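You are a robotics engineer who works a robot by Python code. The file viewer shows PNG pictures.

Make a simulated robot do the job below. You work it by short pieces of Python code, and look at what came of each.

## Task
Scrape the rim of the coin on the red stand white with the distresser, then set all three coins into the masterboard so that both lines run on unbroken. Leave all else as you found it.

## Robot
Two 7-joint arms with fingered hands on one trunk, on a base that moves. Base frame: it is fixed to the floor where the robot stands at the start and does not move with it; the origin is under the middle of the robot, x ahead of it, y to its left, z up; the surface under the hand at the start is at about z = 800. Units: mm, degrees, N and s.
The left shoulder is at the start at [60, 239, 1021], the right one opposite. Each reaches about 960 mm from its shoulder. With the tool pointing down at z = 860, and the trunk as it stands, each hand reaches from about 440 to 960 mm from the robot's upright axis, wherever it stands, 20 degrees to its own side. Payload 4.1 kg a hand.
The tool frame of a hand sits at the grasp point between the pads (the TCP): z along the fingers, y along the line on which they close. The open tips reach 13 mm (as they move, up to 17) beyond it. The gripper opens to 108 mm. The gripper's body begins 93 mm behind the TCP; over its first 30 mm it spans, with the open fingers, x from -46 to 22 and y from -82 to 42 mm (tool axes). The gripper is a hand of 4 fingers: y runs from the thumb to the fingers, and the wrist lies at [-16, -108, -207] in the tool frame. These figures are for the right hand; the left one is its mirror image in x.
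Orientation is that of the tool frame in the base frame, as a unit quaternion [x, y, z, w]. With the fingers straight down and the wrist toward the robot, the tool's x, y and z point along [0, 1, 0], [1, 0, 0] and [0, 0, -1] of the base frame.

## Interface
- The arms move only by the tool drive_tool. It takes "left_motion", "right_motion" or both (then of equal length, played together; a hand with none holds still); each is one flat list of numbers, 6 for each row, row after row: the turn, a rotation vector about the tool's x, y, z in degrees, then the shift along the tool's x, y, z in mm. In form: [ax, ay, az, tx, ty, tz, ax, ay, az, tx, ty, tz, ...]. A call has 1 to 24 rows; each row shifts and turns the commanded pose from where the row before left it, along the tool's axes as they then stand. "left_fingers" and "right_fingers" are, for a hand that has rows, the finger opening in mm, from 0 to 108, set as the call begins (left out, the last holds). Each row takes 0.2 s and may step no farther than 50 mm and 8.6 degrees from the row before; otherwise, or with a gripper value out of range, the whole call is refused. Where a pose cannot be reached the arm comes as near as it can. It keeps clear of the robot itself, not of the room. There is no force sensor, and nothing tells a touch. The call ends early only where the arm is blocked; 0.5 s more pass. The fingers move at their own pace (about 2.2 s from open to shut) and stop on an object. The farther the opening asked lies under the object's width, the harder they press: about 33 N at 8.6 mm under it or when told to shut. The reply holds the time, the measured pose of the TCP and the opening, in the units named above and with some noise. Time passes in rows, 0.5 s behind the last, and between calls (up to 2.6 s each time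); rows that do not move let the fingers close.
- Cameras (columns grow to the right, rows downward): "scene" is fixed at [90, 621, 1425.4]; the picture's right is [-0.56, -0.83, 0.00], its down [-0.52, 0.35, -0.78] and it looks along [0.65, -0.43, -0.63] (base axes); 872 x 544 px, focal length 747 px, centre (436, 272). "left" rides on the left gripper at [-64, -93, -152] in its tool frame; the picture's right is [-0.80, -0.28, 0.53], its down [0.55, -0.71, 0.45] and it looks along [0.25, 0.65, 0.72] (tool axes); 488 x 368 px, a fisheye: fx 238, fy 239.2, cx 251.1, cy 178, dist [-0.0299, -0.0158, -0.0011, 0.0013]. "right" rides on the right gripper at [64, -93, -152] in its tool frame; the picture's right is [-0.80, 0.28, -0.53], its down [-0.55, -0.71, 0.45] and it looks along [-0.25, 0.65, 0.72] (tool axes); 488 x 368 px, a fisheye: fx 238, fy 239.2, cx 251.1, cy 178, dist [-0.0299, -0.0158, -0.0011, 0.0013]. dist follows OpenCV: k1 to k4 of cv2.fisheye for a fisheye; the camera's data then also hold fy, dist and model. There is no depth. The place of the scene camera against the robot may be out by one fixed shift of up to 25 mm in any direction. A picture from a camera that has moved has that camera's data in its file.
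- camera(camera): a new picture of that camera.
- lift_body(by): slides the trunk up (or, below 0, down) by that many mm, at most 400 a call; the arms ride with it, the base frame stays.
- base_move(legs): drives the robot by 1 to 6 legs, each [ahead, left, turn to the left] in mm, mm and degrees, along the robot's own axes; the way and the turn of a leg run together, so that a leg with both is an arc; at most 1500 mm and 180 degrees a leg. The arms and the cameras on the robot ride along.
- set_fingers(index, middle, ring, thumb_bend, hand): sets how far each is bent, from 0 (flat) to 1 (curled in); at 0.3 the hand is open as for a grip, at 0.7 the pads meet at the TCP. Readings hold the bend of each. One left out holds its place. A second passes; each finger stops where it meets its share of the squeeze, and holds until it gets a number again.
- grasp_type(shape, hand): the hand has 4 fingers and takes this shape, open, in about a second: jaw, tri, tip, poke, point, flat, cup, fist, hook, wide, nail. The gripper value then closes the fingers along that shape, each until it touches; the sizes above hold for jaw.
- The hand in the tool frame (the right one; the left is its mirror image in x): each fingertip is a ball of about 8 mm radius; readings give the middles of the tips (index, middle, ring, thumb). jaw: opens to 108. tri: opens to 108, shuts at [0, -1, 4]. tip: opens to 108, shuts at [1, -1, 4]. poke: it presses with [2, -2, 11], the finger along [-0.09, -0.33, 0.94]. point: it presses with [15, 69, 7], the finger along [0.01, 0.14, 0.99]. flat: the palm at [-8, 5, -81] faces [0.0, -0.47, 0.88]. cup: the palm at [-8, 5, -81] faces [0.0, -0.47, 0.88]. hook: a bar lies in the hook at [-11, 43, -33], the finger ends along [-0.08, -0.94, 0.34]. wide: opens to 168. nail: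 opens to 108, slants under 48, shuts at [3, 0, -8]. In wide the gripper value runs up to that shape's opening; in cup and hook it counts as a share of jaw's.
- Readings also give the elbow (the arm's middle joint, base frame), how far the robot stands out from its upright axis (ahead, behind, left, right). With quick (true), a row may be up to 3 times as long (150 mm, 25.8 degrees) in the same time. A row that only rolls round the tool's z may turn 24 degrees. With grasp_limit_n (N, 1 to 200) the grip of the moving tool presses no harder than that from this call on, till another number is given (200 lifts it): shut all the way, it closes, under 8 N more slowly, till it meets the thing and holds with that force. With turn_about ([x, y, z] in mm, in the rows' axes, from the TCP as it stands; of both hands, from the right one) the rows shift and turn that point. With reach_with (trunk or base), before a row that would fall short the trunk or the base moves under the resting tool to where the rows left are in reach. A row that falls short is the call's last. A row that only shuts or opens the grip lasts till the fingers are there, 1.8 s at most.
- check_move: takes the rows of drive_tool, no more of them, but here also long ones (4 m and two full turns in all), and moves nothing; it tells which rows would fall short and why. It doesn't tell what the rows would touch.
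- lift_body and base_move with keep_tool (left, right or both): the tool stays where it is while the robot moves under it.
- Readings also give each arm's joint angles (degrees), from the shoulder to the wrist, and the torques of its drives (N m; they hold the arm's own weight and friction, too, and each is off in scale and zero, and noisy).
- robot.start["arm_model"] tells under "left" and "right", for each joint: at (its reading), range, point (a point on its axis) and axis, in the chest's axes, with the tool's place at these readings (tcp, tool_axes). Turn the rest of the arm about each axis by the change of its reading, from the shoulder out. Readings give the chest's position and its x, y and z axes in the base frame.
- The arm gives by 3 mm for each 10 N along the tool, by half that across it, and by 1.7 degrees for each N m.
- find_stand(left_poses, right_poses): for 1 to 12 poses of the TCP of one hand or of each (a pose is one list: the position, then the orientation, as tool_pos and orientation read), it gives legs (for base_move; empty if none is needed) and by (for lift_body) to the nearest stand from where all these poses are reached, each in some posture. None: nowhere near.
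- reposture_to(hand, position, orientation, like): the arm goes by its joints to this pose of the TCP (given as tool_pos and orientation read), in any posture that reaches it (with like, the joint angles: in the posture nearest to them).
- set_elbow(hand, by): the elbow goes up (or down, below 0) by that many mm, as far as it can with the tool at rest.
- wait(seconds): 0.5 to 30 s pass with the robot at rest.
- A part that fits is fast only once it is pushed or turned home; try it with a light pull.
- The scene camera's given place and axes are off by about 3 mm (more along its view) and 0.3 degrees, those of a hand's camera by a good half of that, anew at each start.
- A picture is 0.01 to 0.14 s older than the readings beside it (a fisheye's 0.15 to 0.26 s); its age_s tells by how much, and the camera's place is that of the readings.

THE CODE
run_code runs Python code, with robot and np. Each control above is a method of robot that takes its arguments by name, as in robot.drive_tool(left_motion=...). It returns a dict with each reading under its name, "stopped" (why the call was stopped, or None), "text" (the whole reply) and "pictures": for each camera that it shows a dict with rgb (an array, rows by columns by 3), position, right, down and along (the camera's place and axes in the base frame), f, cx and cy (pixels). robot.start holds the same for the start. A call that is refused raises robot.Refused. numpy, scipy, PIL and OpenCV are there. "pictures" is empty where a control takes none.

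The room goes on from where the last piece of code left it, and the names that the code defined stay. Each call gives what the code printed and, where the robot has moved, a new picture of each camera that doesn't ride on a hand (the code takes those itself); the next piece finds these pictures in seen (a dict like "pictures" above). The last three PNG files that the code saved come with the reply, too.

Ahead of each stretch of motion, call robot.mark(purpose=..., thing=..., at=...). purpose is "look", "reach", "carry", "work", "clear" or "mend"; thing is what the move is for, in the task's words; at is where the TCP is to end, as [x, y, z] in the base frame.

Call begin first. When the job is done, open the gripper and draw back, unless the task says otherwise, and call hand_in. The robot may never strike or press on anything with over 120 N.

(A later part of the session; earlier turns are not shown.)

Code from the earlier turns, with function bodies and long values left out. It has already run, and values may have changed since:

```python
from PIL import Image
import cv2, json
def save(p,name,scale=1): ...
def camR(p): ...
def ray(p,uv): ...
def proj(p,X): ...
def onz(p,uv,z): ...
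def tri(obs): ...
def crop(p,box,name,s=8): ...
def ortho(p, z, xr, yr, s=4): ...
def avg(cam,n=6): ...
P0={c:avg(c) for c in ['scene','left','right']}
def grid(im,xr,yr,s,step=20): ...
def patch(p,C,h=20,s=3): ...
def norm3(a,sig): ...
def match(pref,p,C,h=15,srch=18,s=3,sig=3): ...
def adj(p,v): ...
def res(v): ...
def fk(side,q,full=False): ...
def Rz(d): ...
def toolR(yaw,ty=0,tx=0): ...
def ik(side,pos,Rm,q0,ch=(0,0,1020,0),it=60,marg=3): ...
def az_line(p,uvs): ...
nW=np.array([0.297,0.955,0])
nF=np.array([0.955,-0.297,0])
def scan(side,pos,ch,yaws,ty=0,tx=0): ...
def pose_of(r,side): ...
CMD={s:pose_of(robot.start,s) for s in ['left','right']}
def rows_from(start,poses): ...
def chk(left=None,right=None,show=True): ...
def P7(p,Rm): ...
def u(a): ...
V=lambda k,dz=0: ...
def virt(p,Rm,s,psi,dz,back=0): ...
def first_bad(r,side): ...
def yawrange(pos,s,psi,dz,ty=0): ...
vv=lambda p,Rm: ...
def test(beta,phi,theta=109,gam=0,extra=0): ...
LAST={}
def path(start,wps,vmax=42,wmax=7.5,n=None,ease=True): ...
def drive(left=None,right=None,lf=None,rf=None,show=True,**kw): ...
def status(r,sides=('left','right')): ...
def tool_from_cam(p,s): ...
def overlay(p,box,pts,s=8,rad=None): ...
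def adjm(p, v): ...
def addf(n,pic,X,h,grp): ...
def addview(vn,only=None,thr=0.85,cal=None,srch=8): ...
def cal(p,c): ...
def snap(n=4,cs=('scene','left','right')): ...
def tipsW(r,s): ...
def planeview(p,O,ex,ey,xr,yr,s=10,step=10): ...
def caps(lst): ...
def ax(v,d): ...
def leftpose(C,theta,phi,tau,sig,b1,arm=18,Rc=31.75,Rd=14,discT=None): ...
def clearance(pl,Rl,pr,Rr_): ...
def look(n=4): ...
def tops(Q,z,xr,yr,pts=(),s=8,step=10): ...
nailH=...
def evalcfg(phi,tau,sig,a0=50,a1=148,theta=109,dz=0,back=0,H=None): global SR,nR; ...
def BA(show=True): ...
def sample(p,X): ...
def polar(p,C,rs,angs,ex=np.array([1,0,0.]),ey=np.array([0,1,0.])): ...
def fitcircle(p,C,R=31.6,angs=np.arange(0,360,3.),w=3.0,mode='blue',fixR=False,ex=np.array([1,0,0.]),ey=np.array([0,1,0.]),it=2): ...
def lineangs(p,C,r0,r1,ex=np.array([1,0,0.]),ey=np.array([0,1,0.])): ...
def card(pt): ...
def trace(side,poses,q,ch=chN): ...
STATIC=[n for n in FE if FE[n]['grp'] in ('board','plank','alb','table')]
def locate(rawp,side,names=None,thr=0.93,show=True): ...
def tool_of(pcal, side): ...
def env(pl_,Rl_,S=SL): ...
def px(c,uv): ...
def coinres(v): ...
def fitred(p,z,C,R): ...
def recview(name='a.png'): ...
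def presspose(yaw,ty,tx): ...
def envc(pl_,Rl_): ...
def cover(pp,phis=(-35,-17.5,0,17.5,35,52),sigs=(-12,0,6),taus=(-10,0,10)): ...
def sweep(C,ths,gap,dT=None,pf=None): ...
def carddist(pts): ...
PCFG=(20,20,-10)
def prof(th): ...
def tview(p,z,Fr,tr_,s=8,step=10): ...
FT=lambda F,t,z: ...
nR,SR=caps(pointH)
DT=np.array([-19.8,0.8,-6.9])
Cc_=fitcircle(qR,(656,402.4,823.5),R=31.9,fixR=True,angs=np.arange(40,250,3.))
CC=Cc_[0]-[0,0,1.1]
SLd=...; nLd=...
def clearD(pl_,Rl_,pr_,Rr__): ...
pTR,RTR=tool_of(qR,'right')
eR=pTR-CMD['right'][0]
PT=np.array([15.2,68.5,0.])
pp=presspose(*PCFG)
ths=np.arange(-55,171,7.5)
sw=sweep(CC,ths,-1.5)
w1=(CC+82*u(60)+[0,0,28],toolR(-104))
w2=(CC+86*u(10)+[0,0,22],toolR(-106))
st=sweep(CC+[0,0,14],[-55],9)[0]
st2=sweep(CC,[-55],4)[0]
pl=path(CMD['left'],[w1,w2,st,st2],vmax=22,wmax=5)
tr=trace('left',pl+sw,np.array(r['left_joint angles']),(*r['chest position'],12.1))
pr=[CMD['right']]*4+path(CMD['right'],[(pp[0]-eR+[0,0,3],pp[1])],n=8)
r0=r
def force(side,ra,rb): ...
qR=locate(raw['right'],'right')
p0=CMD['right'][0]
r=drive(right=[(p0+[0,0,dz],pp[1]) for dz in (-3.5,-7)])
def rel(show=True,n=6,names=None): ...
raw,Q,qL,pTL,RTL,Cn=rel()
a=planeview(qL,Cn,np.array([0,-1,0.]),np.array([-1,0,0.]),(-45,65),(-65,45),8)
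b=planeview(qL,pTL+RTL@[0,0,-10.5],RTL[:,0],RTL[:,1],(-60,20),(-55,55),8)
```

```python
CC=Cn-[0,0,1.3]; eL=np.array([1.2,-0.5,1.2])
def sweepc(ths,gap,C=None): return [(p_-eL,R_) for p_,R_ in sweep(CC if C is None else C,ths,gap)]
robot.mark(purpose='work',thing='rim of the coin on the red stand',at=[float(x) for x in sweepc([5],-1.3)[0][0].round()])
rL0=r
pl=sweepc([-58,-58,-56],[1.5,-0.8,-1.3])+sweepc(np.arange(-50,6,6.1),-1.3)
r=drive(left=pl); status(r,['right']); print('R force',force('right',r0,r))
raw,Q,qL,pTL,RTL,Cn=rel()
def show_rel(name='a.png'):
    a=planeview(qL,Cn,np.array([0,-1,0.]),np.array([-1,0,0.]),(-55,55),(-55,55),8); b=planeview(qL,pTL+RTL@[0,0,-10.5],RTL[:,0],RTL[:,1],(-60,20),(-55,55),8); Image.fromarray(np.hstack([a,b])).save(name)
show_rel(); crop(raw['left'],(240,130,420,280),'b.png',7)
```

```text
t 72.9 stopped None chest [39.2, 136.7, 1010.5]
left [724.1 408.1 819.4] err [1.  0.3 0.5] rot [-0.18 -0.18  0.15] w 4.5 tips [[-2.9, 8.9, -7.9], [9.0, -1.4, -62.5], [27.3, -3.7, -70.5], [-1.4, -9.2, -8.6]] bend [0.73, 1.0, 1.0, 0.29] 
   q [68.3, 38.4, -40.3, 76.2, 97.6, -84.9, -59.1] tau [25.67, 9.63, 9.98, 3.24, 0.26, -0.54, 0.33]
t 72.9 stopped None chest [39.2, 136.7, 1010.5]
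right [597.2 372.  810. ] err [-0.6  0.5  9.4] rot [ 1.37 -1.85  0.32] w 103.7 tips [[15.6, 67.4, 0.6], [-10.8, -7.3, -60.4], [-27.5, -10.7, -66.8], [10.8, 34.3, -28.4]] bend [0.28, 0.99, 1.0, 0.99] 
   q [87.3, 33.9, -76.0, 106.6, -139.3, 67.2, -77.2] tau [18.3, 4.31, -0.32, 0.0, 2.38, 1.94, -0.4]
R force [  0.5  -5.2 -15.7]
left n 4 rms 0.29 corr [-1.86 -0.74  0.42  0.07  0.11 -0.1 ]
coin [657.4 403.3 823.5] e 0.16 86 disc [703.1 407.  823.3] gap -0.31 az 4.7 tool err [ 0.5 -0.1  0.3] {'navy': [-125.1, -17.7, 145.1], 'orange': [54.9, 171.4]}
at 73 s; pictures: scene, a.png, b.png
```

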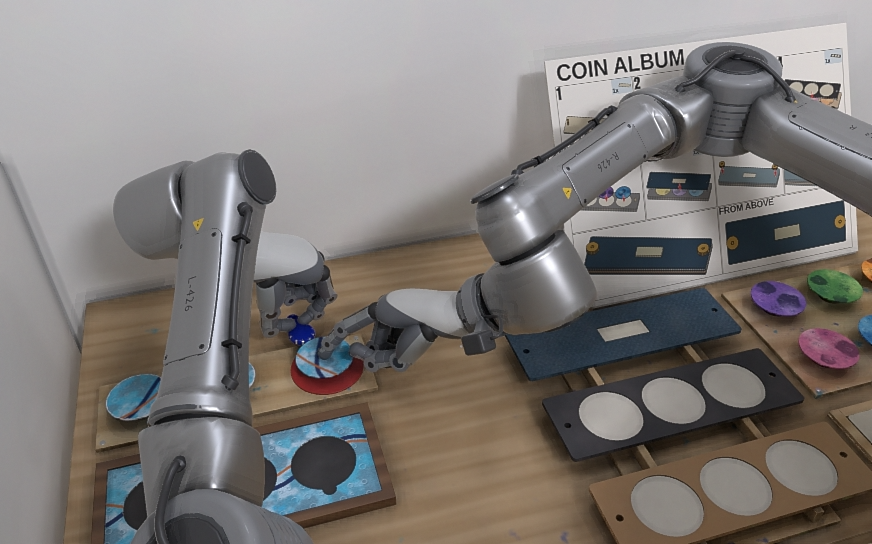

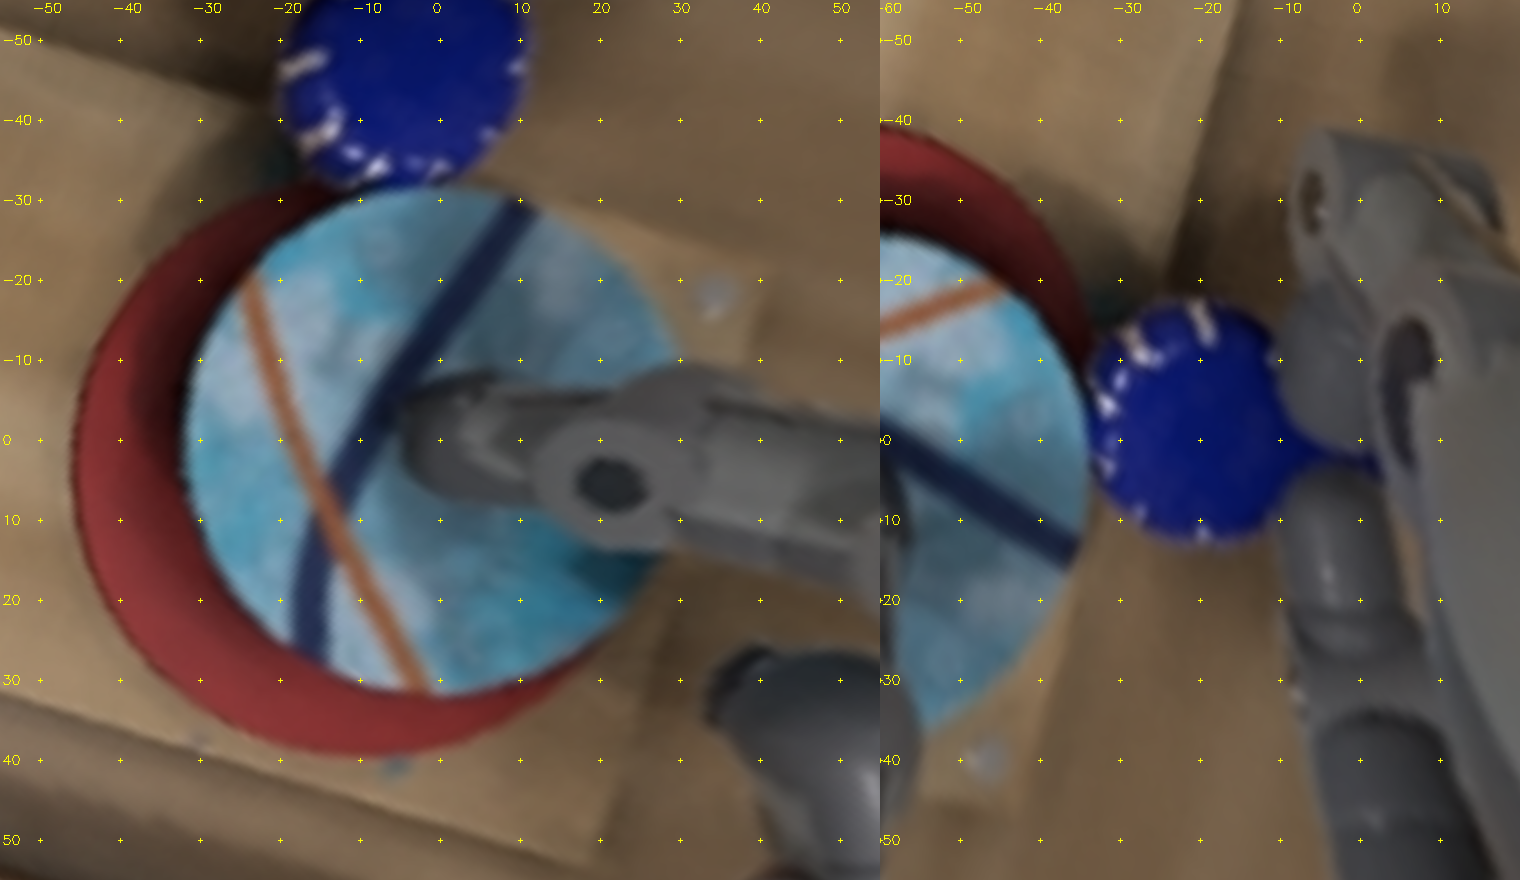

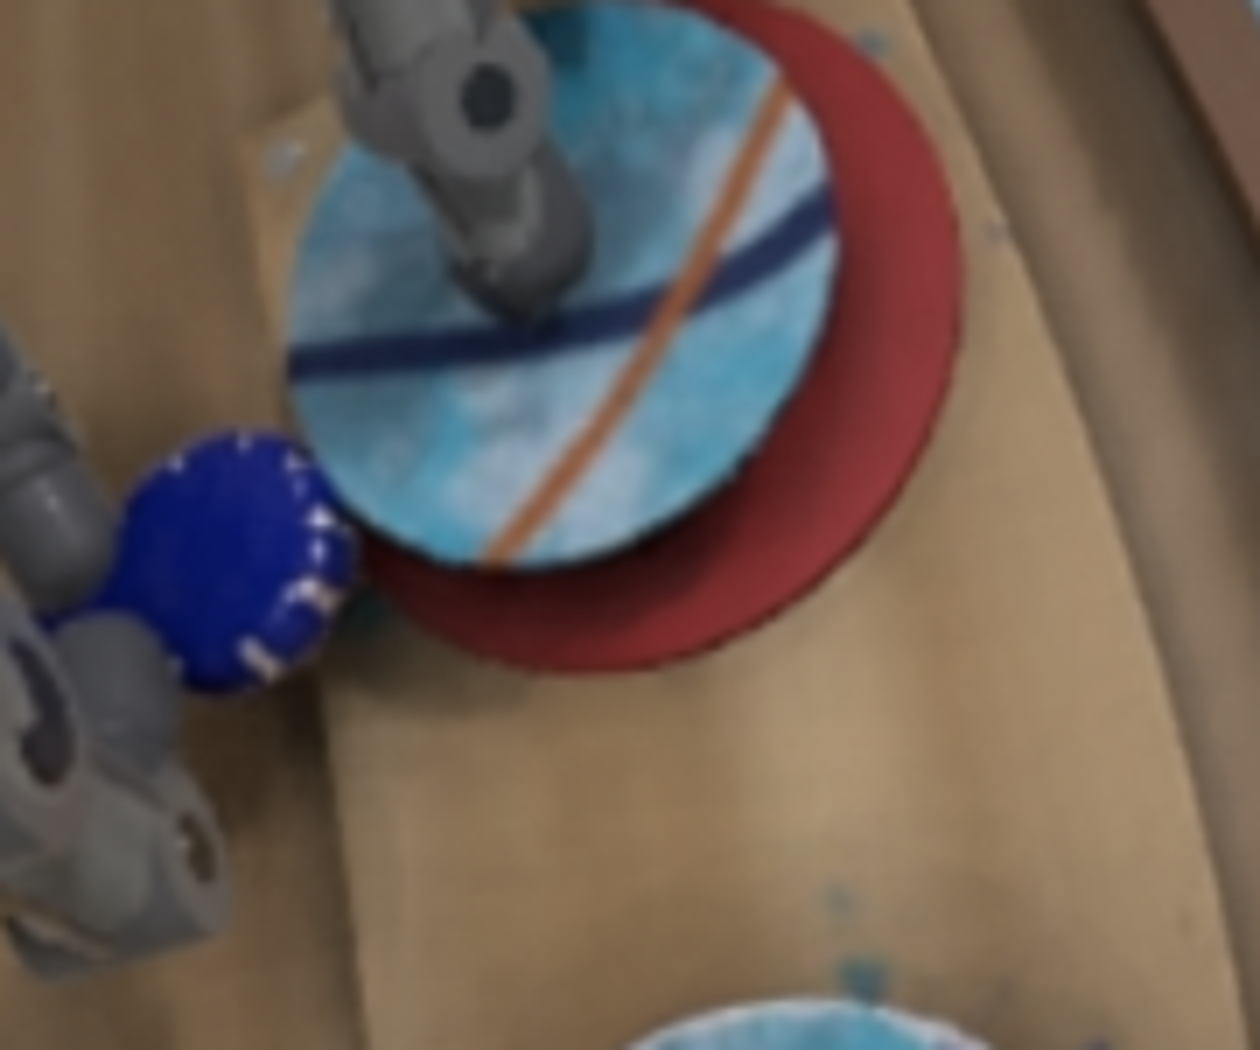

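```python
raw,Q,qL,pTL,RTL,Cn=rel()
save(raw['scene'],'a.png',1.5); save(raw['left'],'b.png',2.5); save(raw['right'],'c.png',2.5)
status(LAST['r'])
print(robot.start.keys())
print(robot.start.get('text','')[:3000])
```

```text
left n 4 rms 0.29 corr [-1.86 -0.74  0.42  0.07  0.11 -0.1 ]
coin [657.4 403.3 823.5] e 0.15 86 disc [703.1 407.  823.3] gap -0.3 az 4.7 tool err [ 0.5 -0.1  0.3] {'navy': [-125.1, -17.8, 145.1], 'orange': [54.9, 171.4]}
t 72.9 stopped None chest [39.2, 136.7, 1010.5]
left [724.1 408.1 819.4] err [1.  0.3 0.5] rot [-0.18 -0.18  0.15] w 4.5 tips [[-2.9, 8.9, -7.9], [9.0, -1.4, -62.5], [27.3, -3.7, -70.5], [-1.4, -9.2, -8.6]] bend [0.73, 1.0, 1.0, 0.29] 
   q [68.3, 38.4, -40.3, 76.2, 97.6, -84.9, -59.1] tau [25.67, 9.63, 9.98, 3.24, 0.26, -0.54, 0.33]
right [597.2 372.  810. ] err [-0.6  0.5  9.4] rot [ 1.37 -1.85  0.32] w 103.7 tips [[15.6, 67.4, 0.6], [-10.8, -7.3, -60.4], [-27.5, -10.7, -66.8], [10.8, 34.3, -28.4]] bend [0.28, 0.99, 1.0, 0.99] 
   q [87.3, 33.9, -76.0, 106.6, -139.3, 67.2, -77.2] tau [18.3, 4.31, -0.32, 0.0, 2.38, 1.94, -0.4]
dict_keys(['stopped', 'text', 'time', 'left_tool_pos', 'left_orientation', 'left_gripper_width', 'left_shape', 'left_bend', 'left_fingertips', 'left_joint angles', 'left_joint torques', 'left_elbow', 'right_tool_pos', 'right_orientation', 'right_gripper_width', 'right_shape', 'right_bend', 'right_fingertips', 'right_joint angles', 'right_joint torques', 'right_elbow', 'trunk travel left (down, up)', 'robot x, y, heading', 'stands out', 'chest position', 'chest axes', 'pictures', 'arm_model'])
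time: 0.0
left_tool_pos: [383.7, 554.1, 945.8]
left_orientation: [0.707, 0.707, 0.0, -0.001]
left_gripper_width: 107.5
left_shape: jaw
left_bend: [0.3, 0.3, 0.3, 0.3]
left_fingertips: [[-9.5, 61.0, 4.4], [10.3, 61.6, 3.5], [28.7, 61.6, 0.4], [7.0, -60.5, 2.1]]
left_joint angles: [-26.4, 74.9, 58.2, 131.9, 86.7, -88.4, 23.6]
left_joint torques: [4.5, 17.19, 10.19, -0.61, -1.05, 0.56, 0.08]
left_elbow: [-5.9, 610.9, 958.5]
right_tool_pos: [551.7, 105.2, 938.7]
right_orientation: [0.707, 0.707, -0.001, 0.0]
right_gripper_width: 107.6
right_shape: jaw
right_bend: [0.3, 0.3, 0.3, 0.3]
right_fingertips: [[9.0, 60.2, 4.6], [-9.7, 61.7, 3.7], [-28.2, 62.3, -0.2], [-6.5, -61.1, 1.4]]
right_joint angles: [99.0, 26.7, -62.9, 95.2, -115.1, 98.4, -95.3]
right_joint torques: [29.59, 5.6, 7.06, -0.46, -0.17, -0.22, -0.05]
right_elbow: [465.6, -244.6, 1125.0]
trunk travel left (down, up): [-525.0, 415.0]
robot x, y, heading: [-0.2, 3.4, 0.2]
stands out: [634.0, 289.0, 682.0, 318.0]
chest position: [2.8, 2.2, 1018.7]
chest axes: [[1.0, 0.0, -0.0029], [0.0, 1.0, -0.0024], [0.0029, 0.0024, 1.0]]
at 73 s; pictures: a.png, b.png, c.png
```

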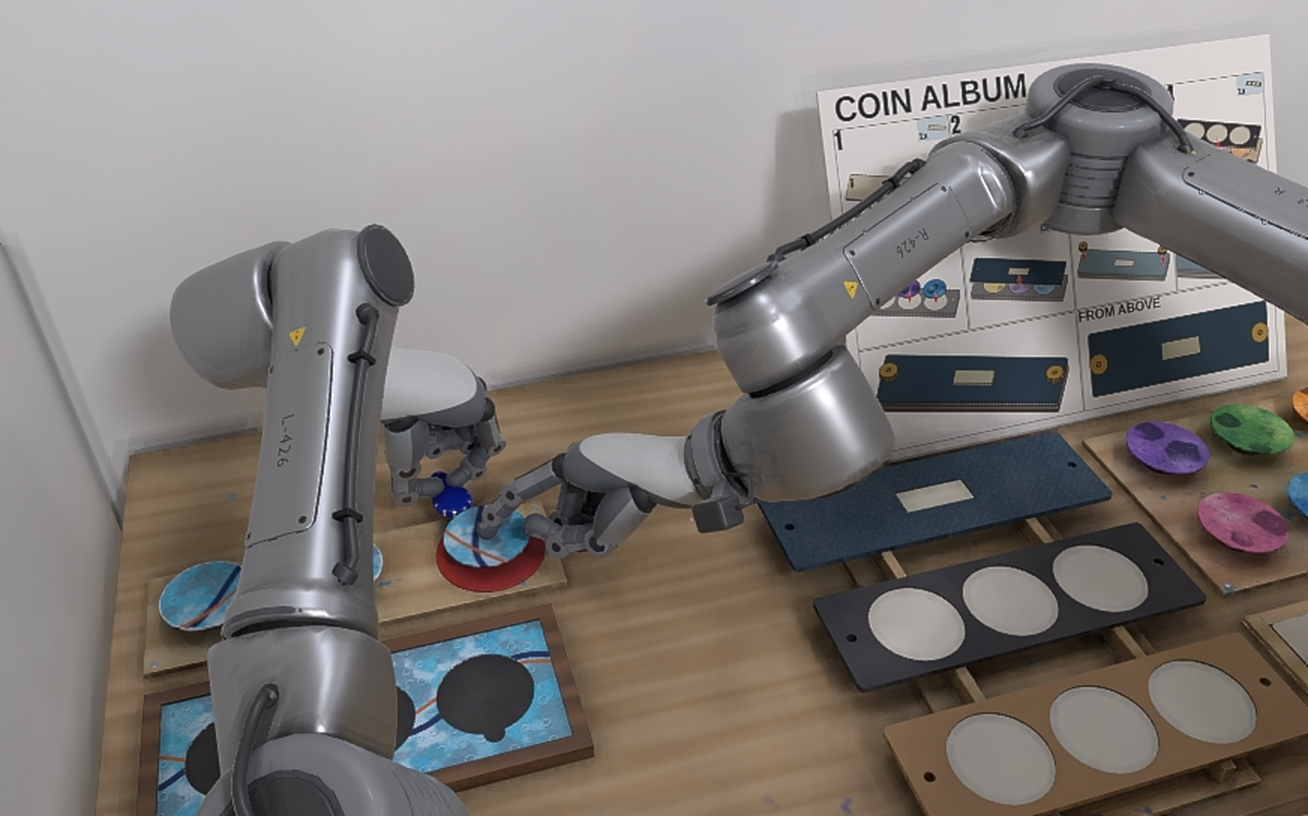

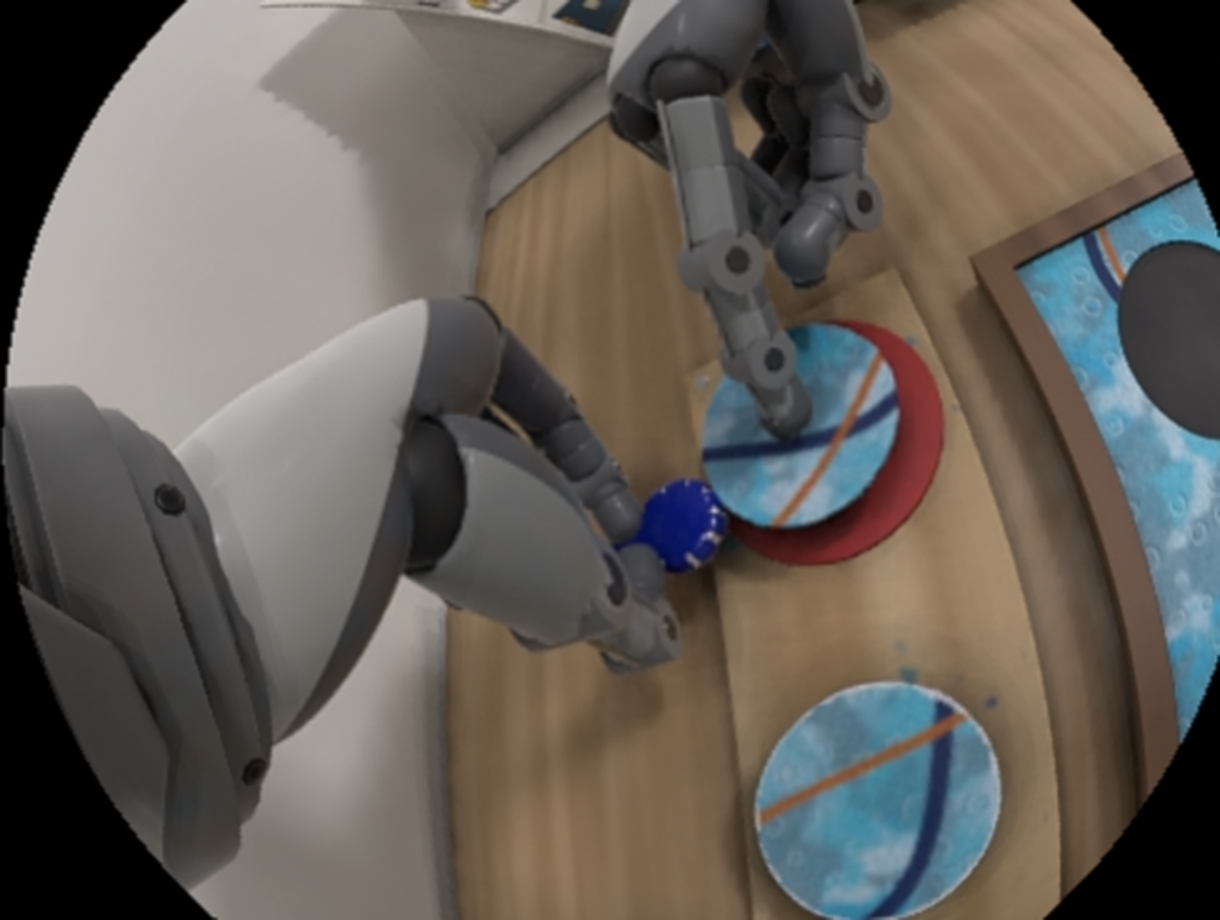

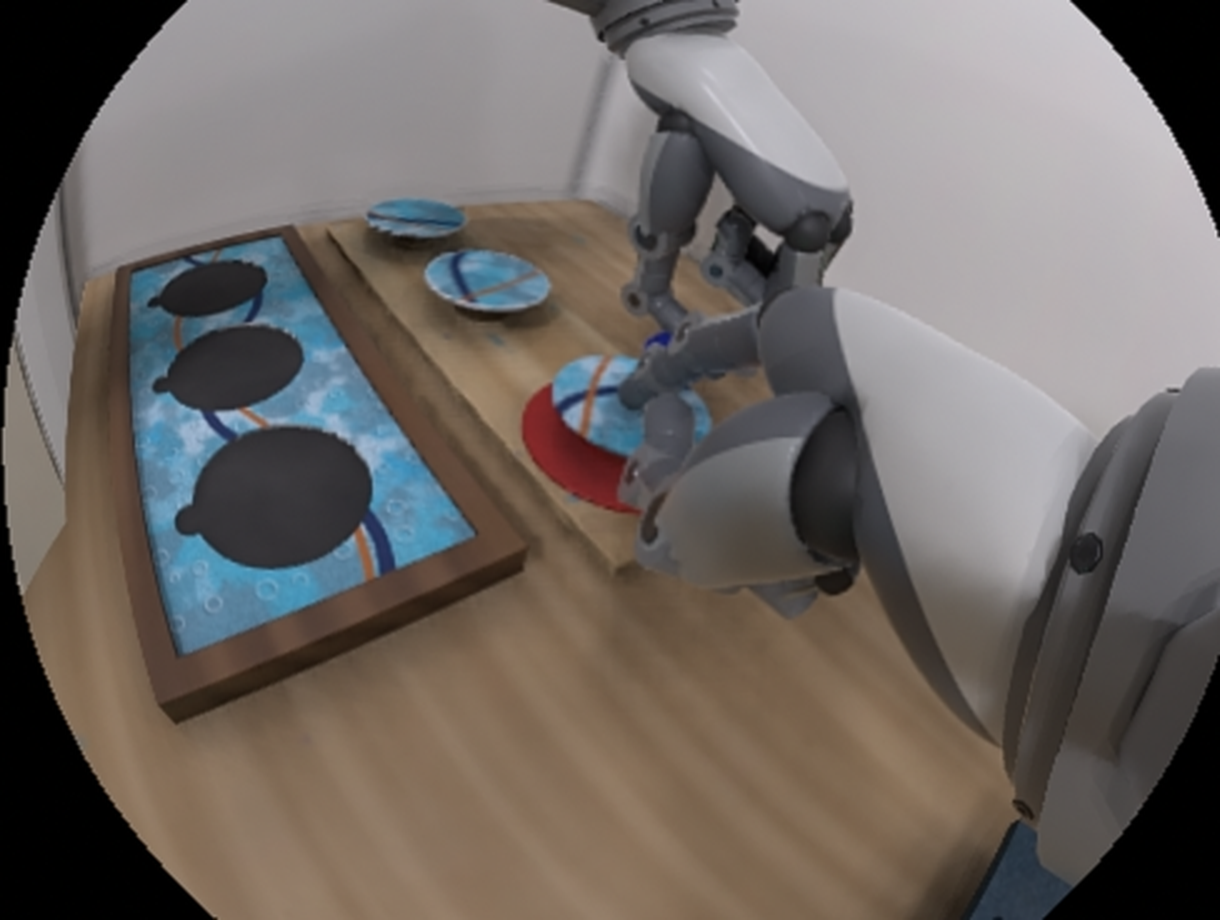

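```python
raw,Q=look(12)
crop(raw['left'],(225,115,385,250),'a.png',8)
crop(raw['scene'],(245,285,385,405),'b.png',9)
print(type(P0), P0.keys())
p=P0['scene'] if 'scene' in P0 else P0
uv=proj(cal(p,'scene'),np.array([[546.5,327,805.]]))[0]; print(uv)
crop(p,(int(uv[0]-35),int(uv[1]-35),int(uv[0]+35),int(uv[1]+25)),'c.png',14)
```

```text
<class 'dict'> dict_keys(['scene', 'left', 'right'])
[436.97513703 401.01496281]
at 73 s; pictures: a.png, b.png, c.png
```

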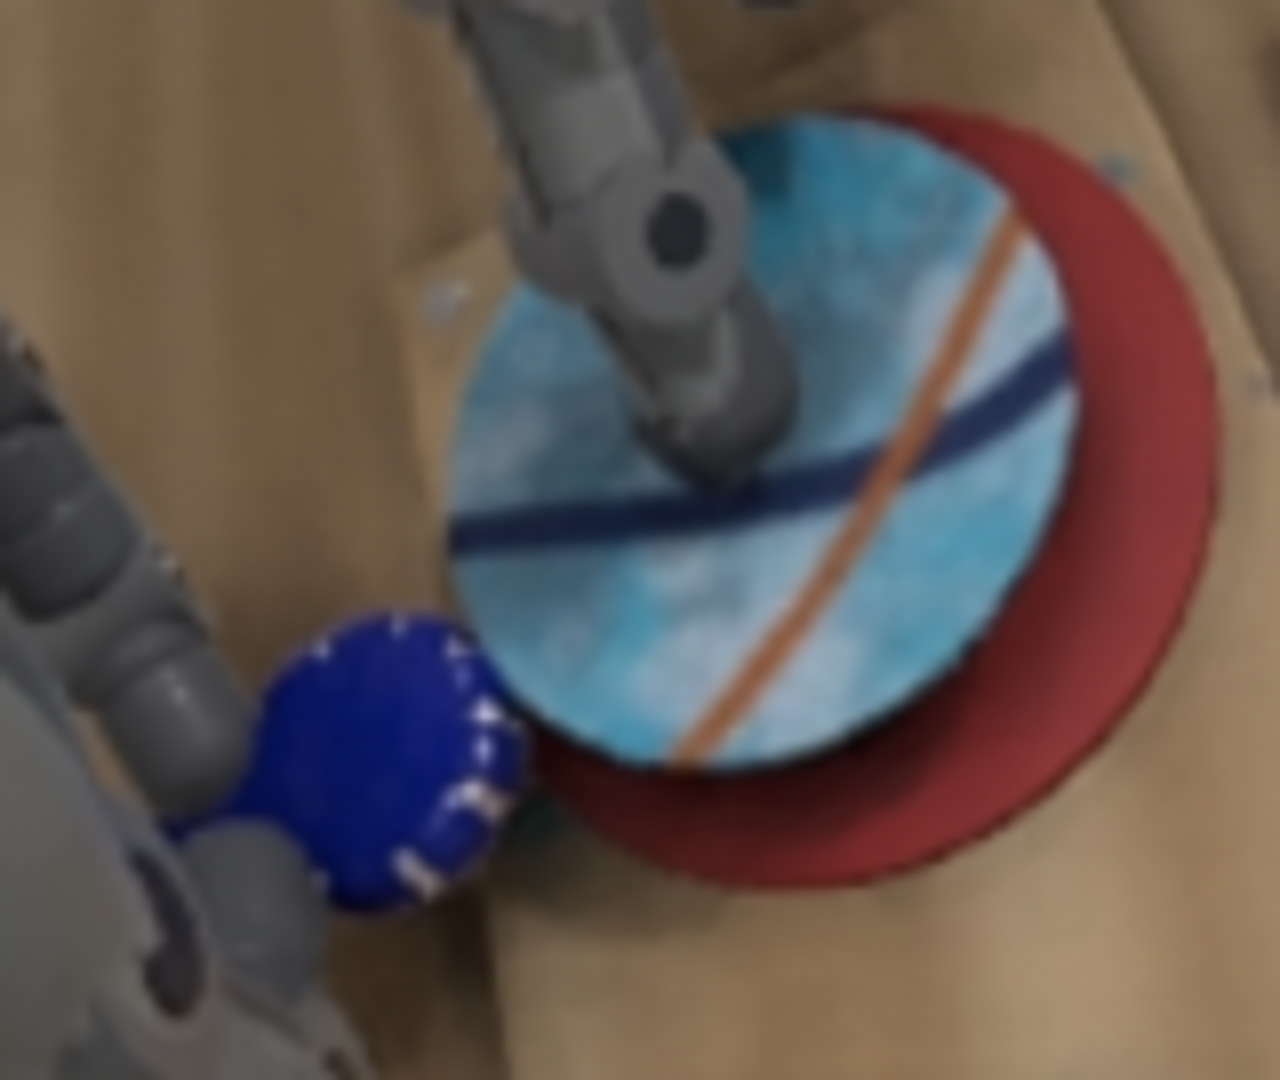

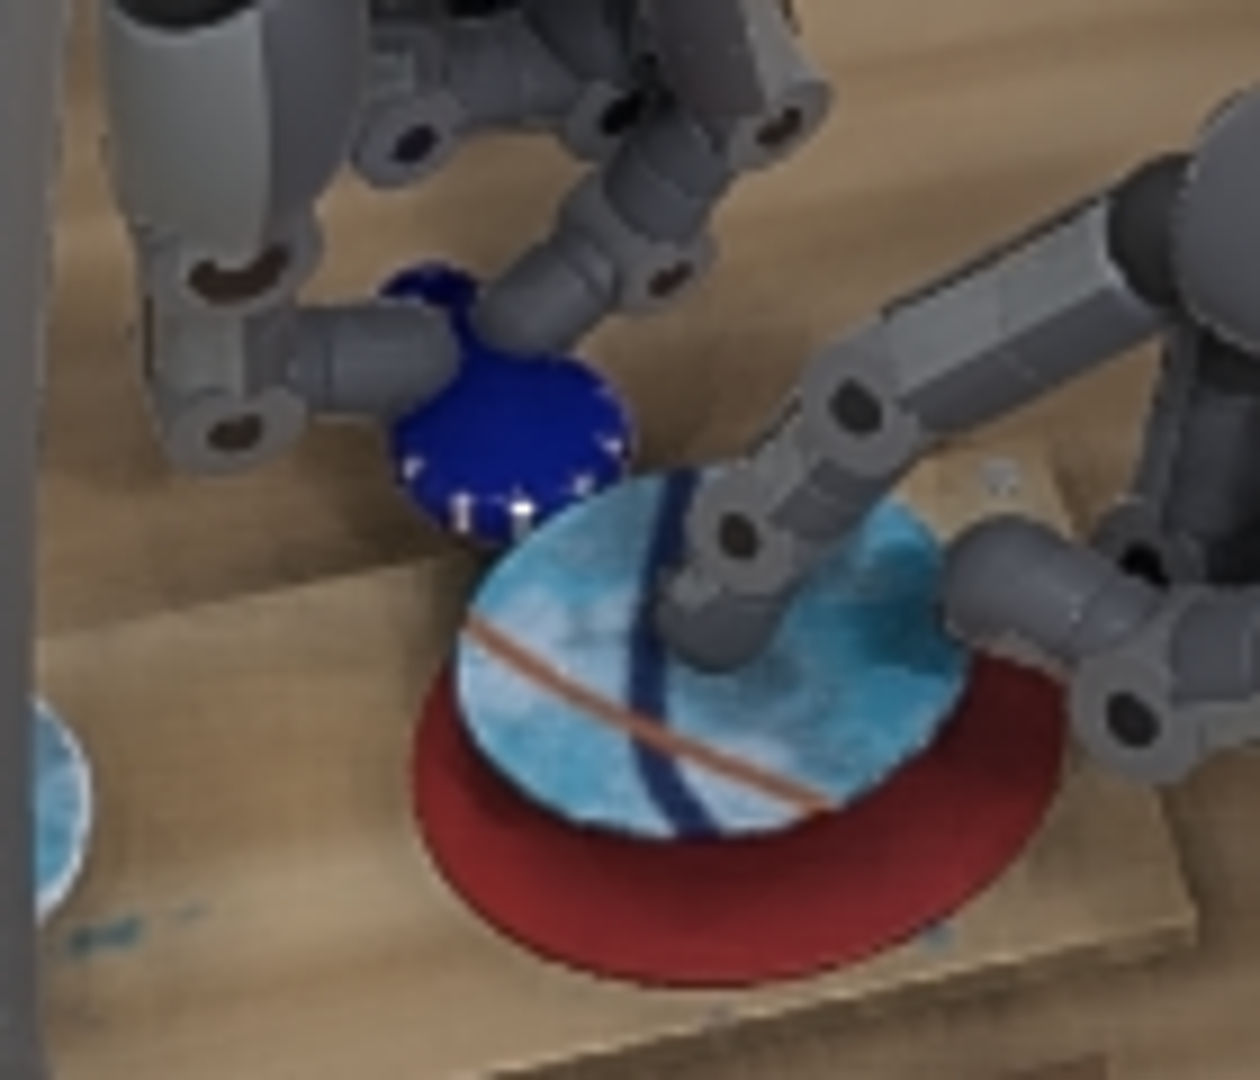

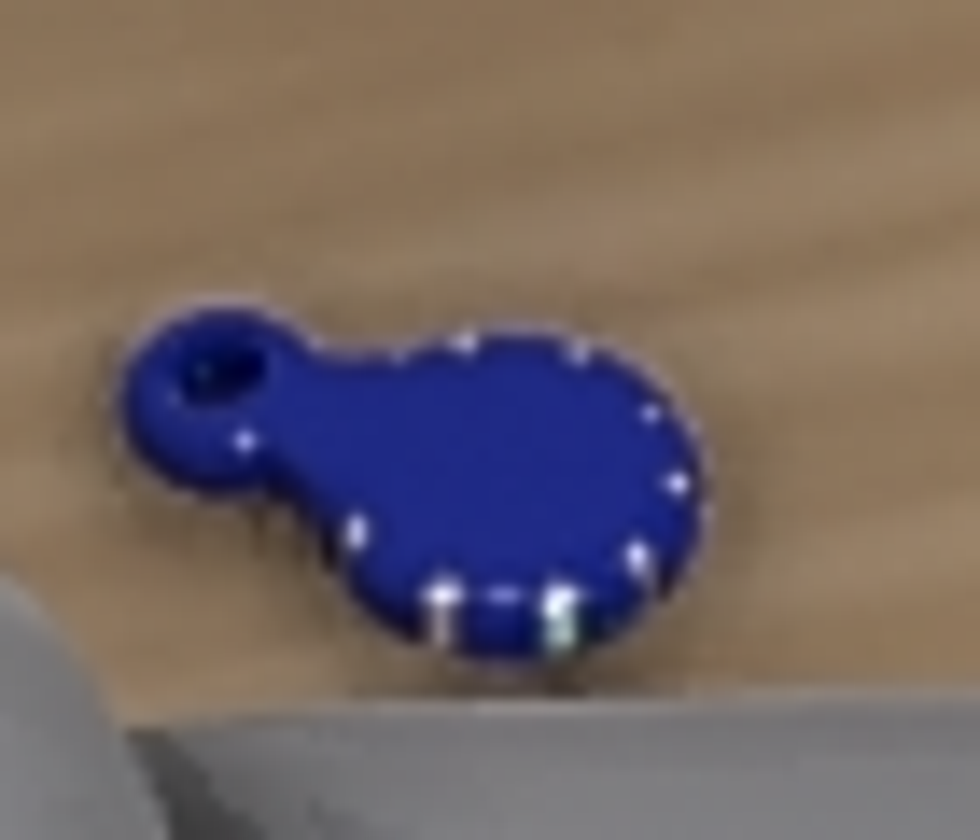

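```python
qL=locate(raw['left'],'left',names=STATIC+['coinM','coinL'],thr=0.9)
S_=np.array([(410,467),(462,503),(521,510),(585,485),(612,445),(603,388)])/9+[245,285]-0.5
L_=np.array([(405,860),(465,795),(483,712),(457,650),(399,625),(321,650)])/8+[225,115]-0.5
for a,b in zip(S_,L_):
    print(tri([(Q['scene'],a),(qL,b)]))
```

```text
left n 4 rms 0.29 corr [-2.04 -0.81  0.44  0.04  0.16 -0.14]
(array([702.72929993, 422.15906927, 827.908386  ]), [array([ 0.5, -0.6]), array([0.8, 0.9])])
(array([696.17952258, 418.5386103 , 824.85942582]), [array([ 0.5, -0.5]), array([0.7, 0.8])])
(array([691.01965449, 412.82990997, 824.91047822]), [array([ 0.5, -0.6]), array([0.9, 0.9])])
(array([691.3372539 , 404.23111467, 823.72386576]), [array([ 0.2, -0.2]), array([0.3, 0.4])])
(array([695.10368505, 398.48415245, 824.69311237]), [array([ 0.2, -0.2]), array([0.3, 0.4])])
(array([703.1912517 , 395.71100879, 826.31485485]), [array([0.1, 0.1]), array([-0.2,  0.2])])
at 73 s; pictures: none, as the robot has not moved
```

```python
c=robot.camera(camera='left'); print(c.keys()); print(c['text'])
```

```text
dict_keys(['stopped', 'text', 'taken', 'pictures'])
taken
at 73 s; pictures: none, as the robot has not moved
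```

```python
CC=np.array([657.4,403.3,822.2]); eL=np.array([0.7,-0.2,-0.2])
pf1=lambda th:(17.5,0,-6)
def sw(ths,gap,pf,C=None): return [(p_-eL,R_) for p_,R_ in sweep(CC if C is None else C,ths,gap,None,pf)]
ths=[8,14,21,28,35,42,48, 42,35,28,21,15, 21,28,35,42,48, 42,35,28,21,15]
pfa=lambda th:(min(17.5,6+ (th-5)*1.4),0,-6)
P=sw(ths,[-1,-1.6]+[-2]*20,pfa)
print([ (t,clearD(*p,*CMD['right']),round(envc(*p),1)) for t,p in zip(ths[:7],P[:7])])
rows=np.array(rows_from(CMD['left'],P)).reshape(-1,6); print(np.linalg.norm(rows[:,:3],axis=1).round(1),np.linalg.norm(rows[:,3:],axis=1).round(1))
chk(left=P)
```

```text
[(8, (23, 'disc', 'index'), np.float64(6.6)), (14, (22, 'disc', 'index'), np.float64(6.4)), (21, (22, 'disc', 'index'), np.float64(6.4)), (28, (22, 'disc', 'index'), np.float64(6.4)), (35, (22, 'disc', 'index'), np.float64(6.3)), (42, (22, 'disc', 'index'), np.float64(3.3)), (48, (22, 'disc', 'index'), np.float64(2.2))]
[2.5 1.5 7.  7.  7.  7.  6.  6.  7.  7.  7.  6.  6.  7.  7.  7.  6.  6.
 7.  7.  7.  6. ] [2.6 4.3 7.8 7.8 7.8 7.8 6.7 6.7 7.8 7.8 7.8 6.7 6.7 7.8 7.8 7.8 6.7 6.7
 7.8 7.8 7.8 6.7]
every row is in reach
left fingertips at the last pose, as now bent (base frame): [[716.0, 407.0, 826.0], [723.0, 416.0, 882.0], [740.0, 417.0, 892.0], [718.0, 425.0, 828.0]]
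at 73 s; pictures: scene
```

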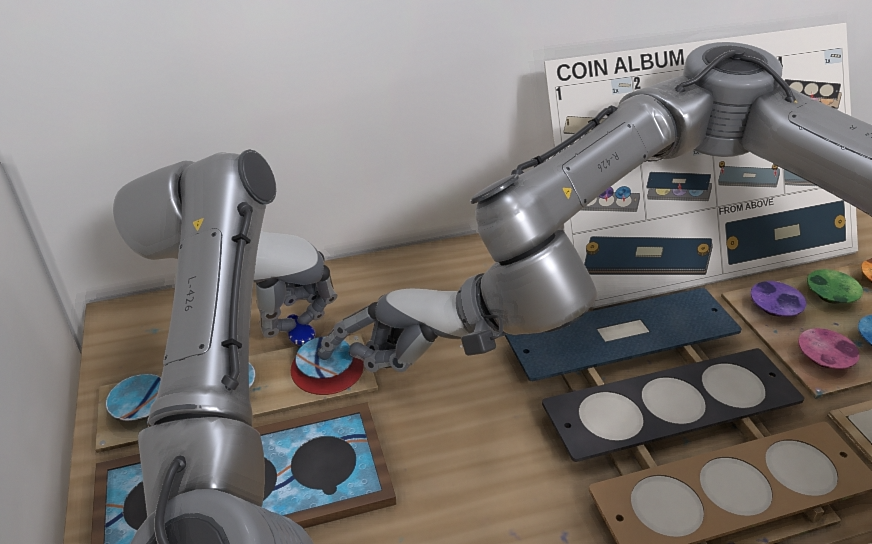

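```python
ths=[8,14,21,28,35,42, 35,28,21,14, 21,28,35,42, 35,28,21,14]
pfa=lambda th:(min(17.5,6+ (th-5)*1.4),0,-8)
P=sw(ths,[-1,-1.6]+[-2]*16,pfa)
robot.mark(purpose='work',thing='rim of the coin on the red stand, scraped with the distresser',at=P[-1][0].round().tolist())
r=drive(left=P)
print(force('left',rL0,r),force('right',r0,r))
raw,Q,qL,pTL,RTL,Cn=rel(n=8)
crop(raw['left'],(225,115,385,250),'a.png',8)
crop(raw['scene'],(245,285,385,405),'b.png',9)
```

```text
t 77.1 stopped None chest [40.0, 137.1, 1008.8]
left [718.4 414.7 822.9] err [-1.4  0.8  2.7] rot [-0.22  0.02  0.04] w 5.0 tips [[-3.0, 9.3, -9.8], [9.0, -1.4, -62.5], [27.3, -3.7, -70.5], [-1.7, -9.5, -9.8]] bend [0.74, 1.0, 1.0, 0.29] 
   q [70.0, 38.9, -41.8, 74.9, 99.3, -86.9, -61.8] tau [26.55, 8.03, 9.92, 2.38, 0.22, 0.17, 0.16]
[ 0.   0.7 -1.3] [  2.   -2.3 -15.5]
left n 4 rms 0.22 corr [-0.35 -0.49 -0.09  0.06  0.22 -0.1 ]
coin [656.4 402.9 823.5] e 0.19 84 disc [699.5 414.1 825.9] gap -1.56 az 14.5 tool err [ 0.2 -0.   1.4] {'navy': [-125.4, -15.4, 147.3], 'orange': [57.3, 173.8]}
at 77 s; pictures: scene, a.png, b.png
```

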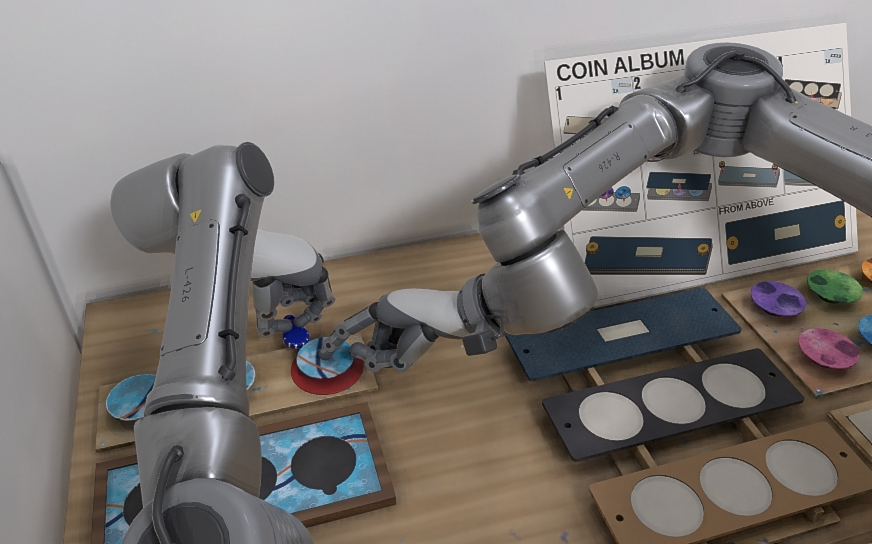

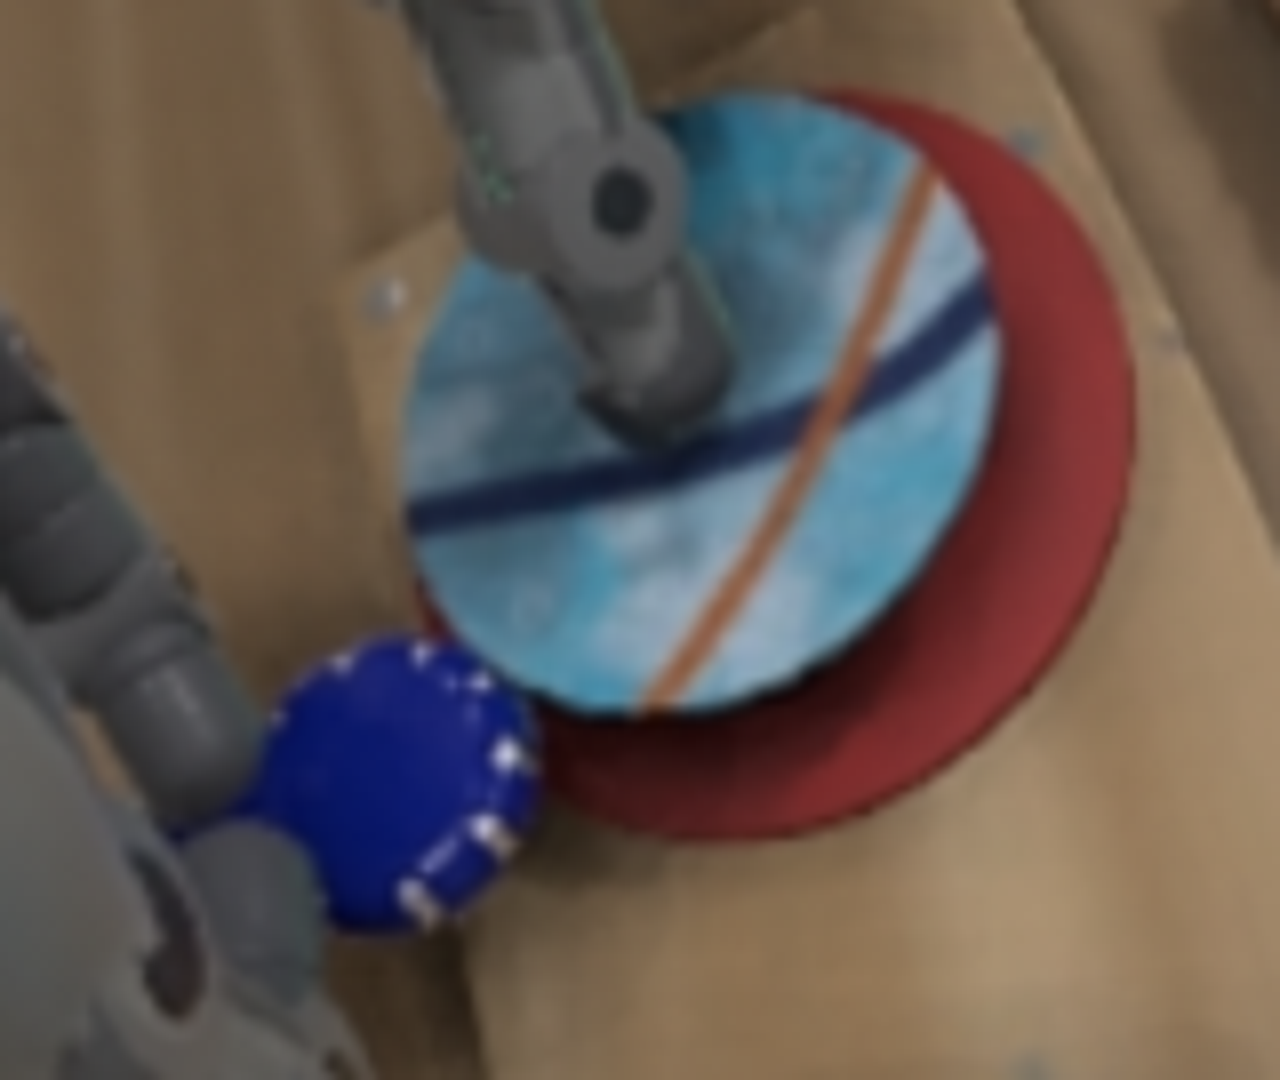

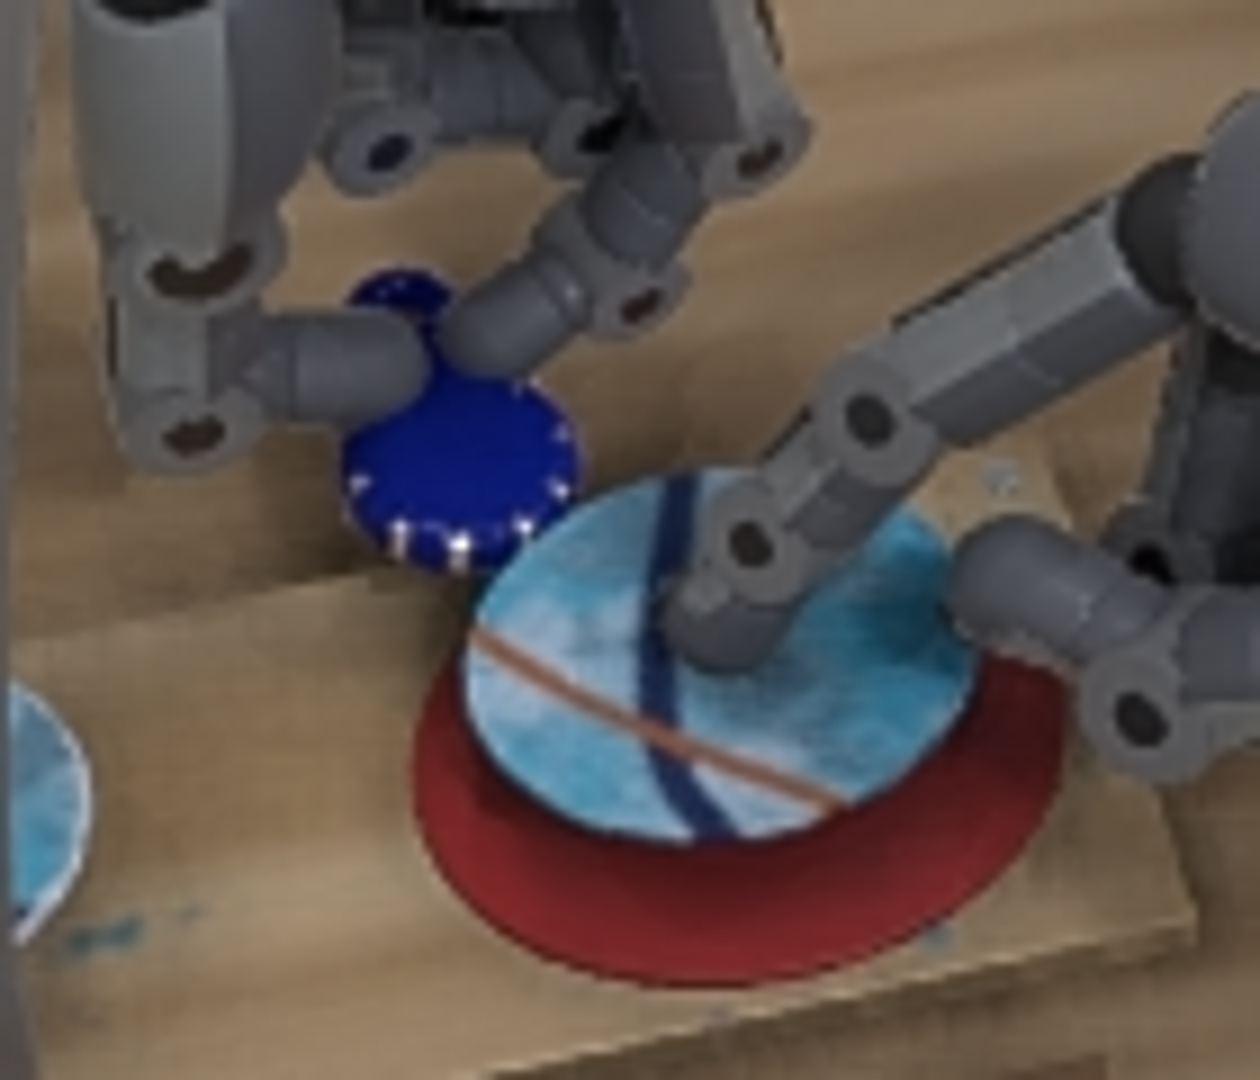

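```python
S_=np.array([(357,485),(399,530),(460,543),(524,526),(561,489),(563,432),(519,388)])/9+[245,285]-0.5
L_=np.array([(410,895),(485,828),(505,752),(481,682),(421,654),(343,662),(276,716)])/8+[225,115]-0.5
Xs=[]
for a,b in zip(S_,L_):
    X,e=tri([(Q['scene'],a),(qL,b)]); Xs.append(X); print(X.round(1),e,(RTL.T@(X-pTL)).round(1),'dist to coin axis',np.linalg.norm((X-Cn)[:2]).round(1))
```

```text
[702.5 429.9 828.1] [array([0.1, 0. ]), array([-0.1,  0.3])] [-17.5 -15.2  -8.3] dist to coin axis 53.5
[693.7 428.5 826.7] [array([0.1, 0. ]), array([-0. ,  0.3])] [-26.3 -13.3  -8.1] dist to coin axis 45.2
[689.1 422.6 824.9] [array([0.1, 0. ]), array([-0.1,  0.2])] [-30.7  -7.1  -7.1] dist to coin axis 38.2
[688.  414.5 824.2] [array([0.1, 0.1]), array([-0.2,  0.1])] [-31.4   1.1  -6.7] dist to coin axis 33.7
[691.9 407.4 823.8] [array([0.1, 0.1]), array([-0.1,  0.2])] [-27.1   7.9  -6.1] dist to coin axis 35.8
[698.6 403.7 826.2] [array([0. , 0.2]), array([-0.3,  0.1])] [-20.   11.2  -7.7] dist to coin axis 42.2
[706.1 405.7 829.3] [array([0.1, 0.1]), array([-0.2,  0.2])] [-12.3   8.6  -9.7] dist to coin axis 49.8
at 77 s; pictures: none, as the robot has not moved
```

```python
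pl=avg('left',30); ps=avg('scene',30)
def enh(p,box,s,g=0.55):
    a=np.asarray(p['rgb'],float)[box[1]:box[3],box[0]:box[2]]/255
    a=(np.clip(a,0,1)**g*255).astype(np.uint8)
    return cv2.resize(a,None,fx=s,fy=s,interpolation=cv2.INTER_LANCZOS4)
Image.fromarray(enh(pl,(235,185,305,242),16)).save('a.png')
Image.fromarray(enh(ps,(270,308,325,355),20)).save('b.png')
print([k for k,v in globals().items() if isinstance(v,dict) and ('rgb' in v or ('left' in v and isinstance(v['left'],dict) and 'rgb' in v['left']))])
```

```text
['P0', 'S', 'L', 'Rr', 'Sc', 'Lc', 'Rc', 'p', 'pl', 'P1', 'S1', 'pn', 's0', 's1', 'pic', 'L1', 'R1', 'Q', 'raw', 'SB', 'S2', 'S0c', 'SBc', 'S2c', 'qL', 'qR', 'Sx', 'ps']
at 77 s; pictures: a.png, b.png
```

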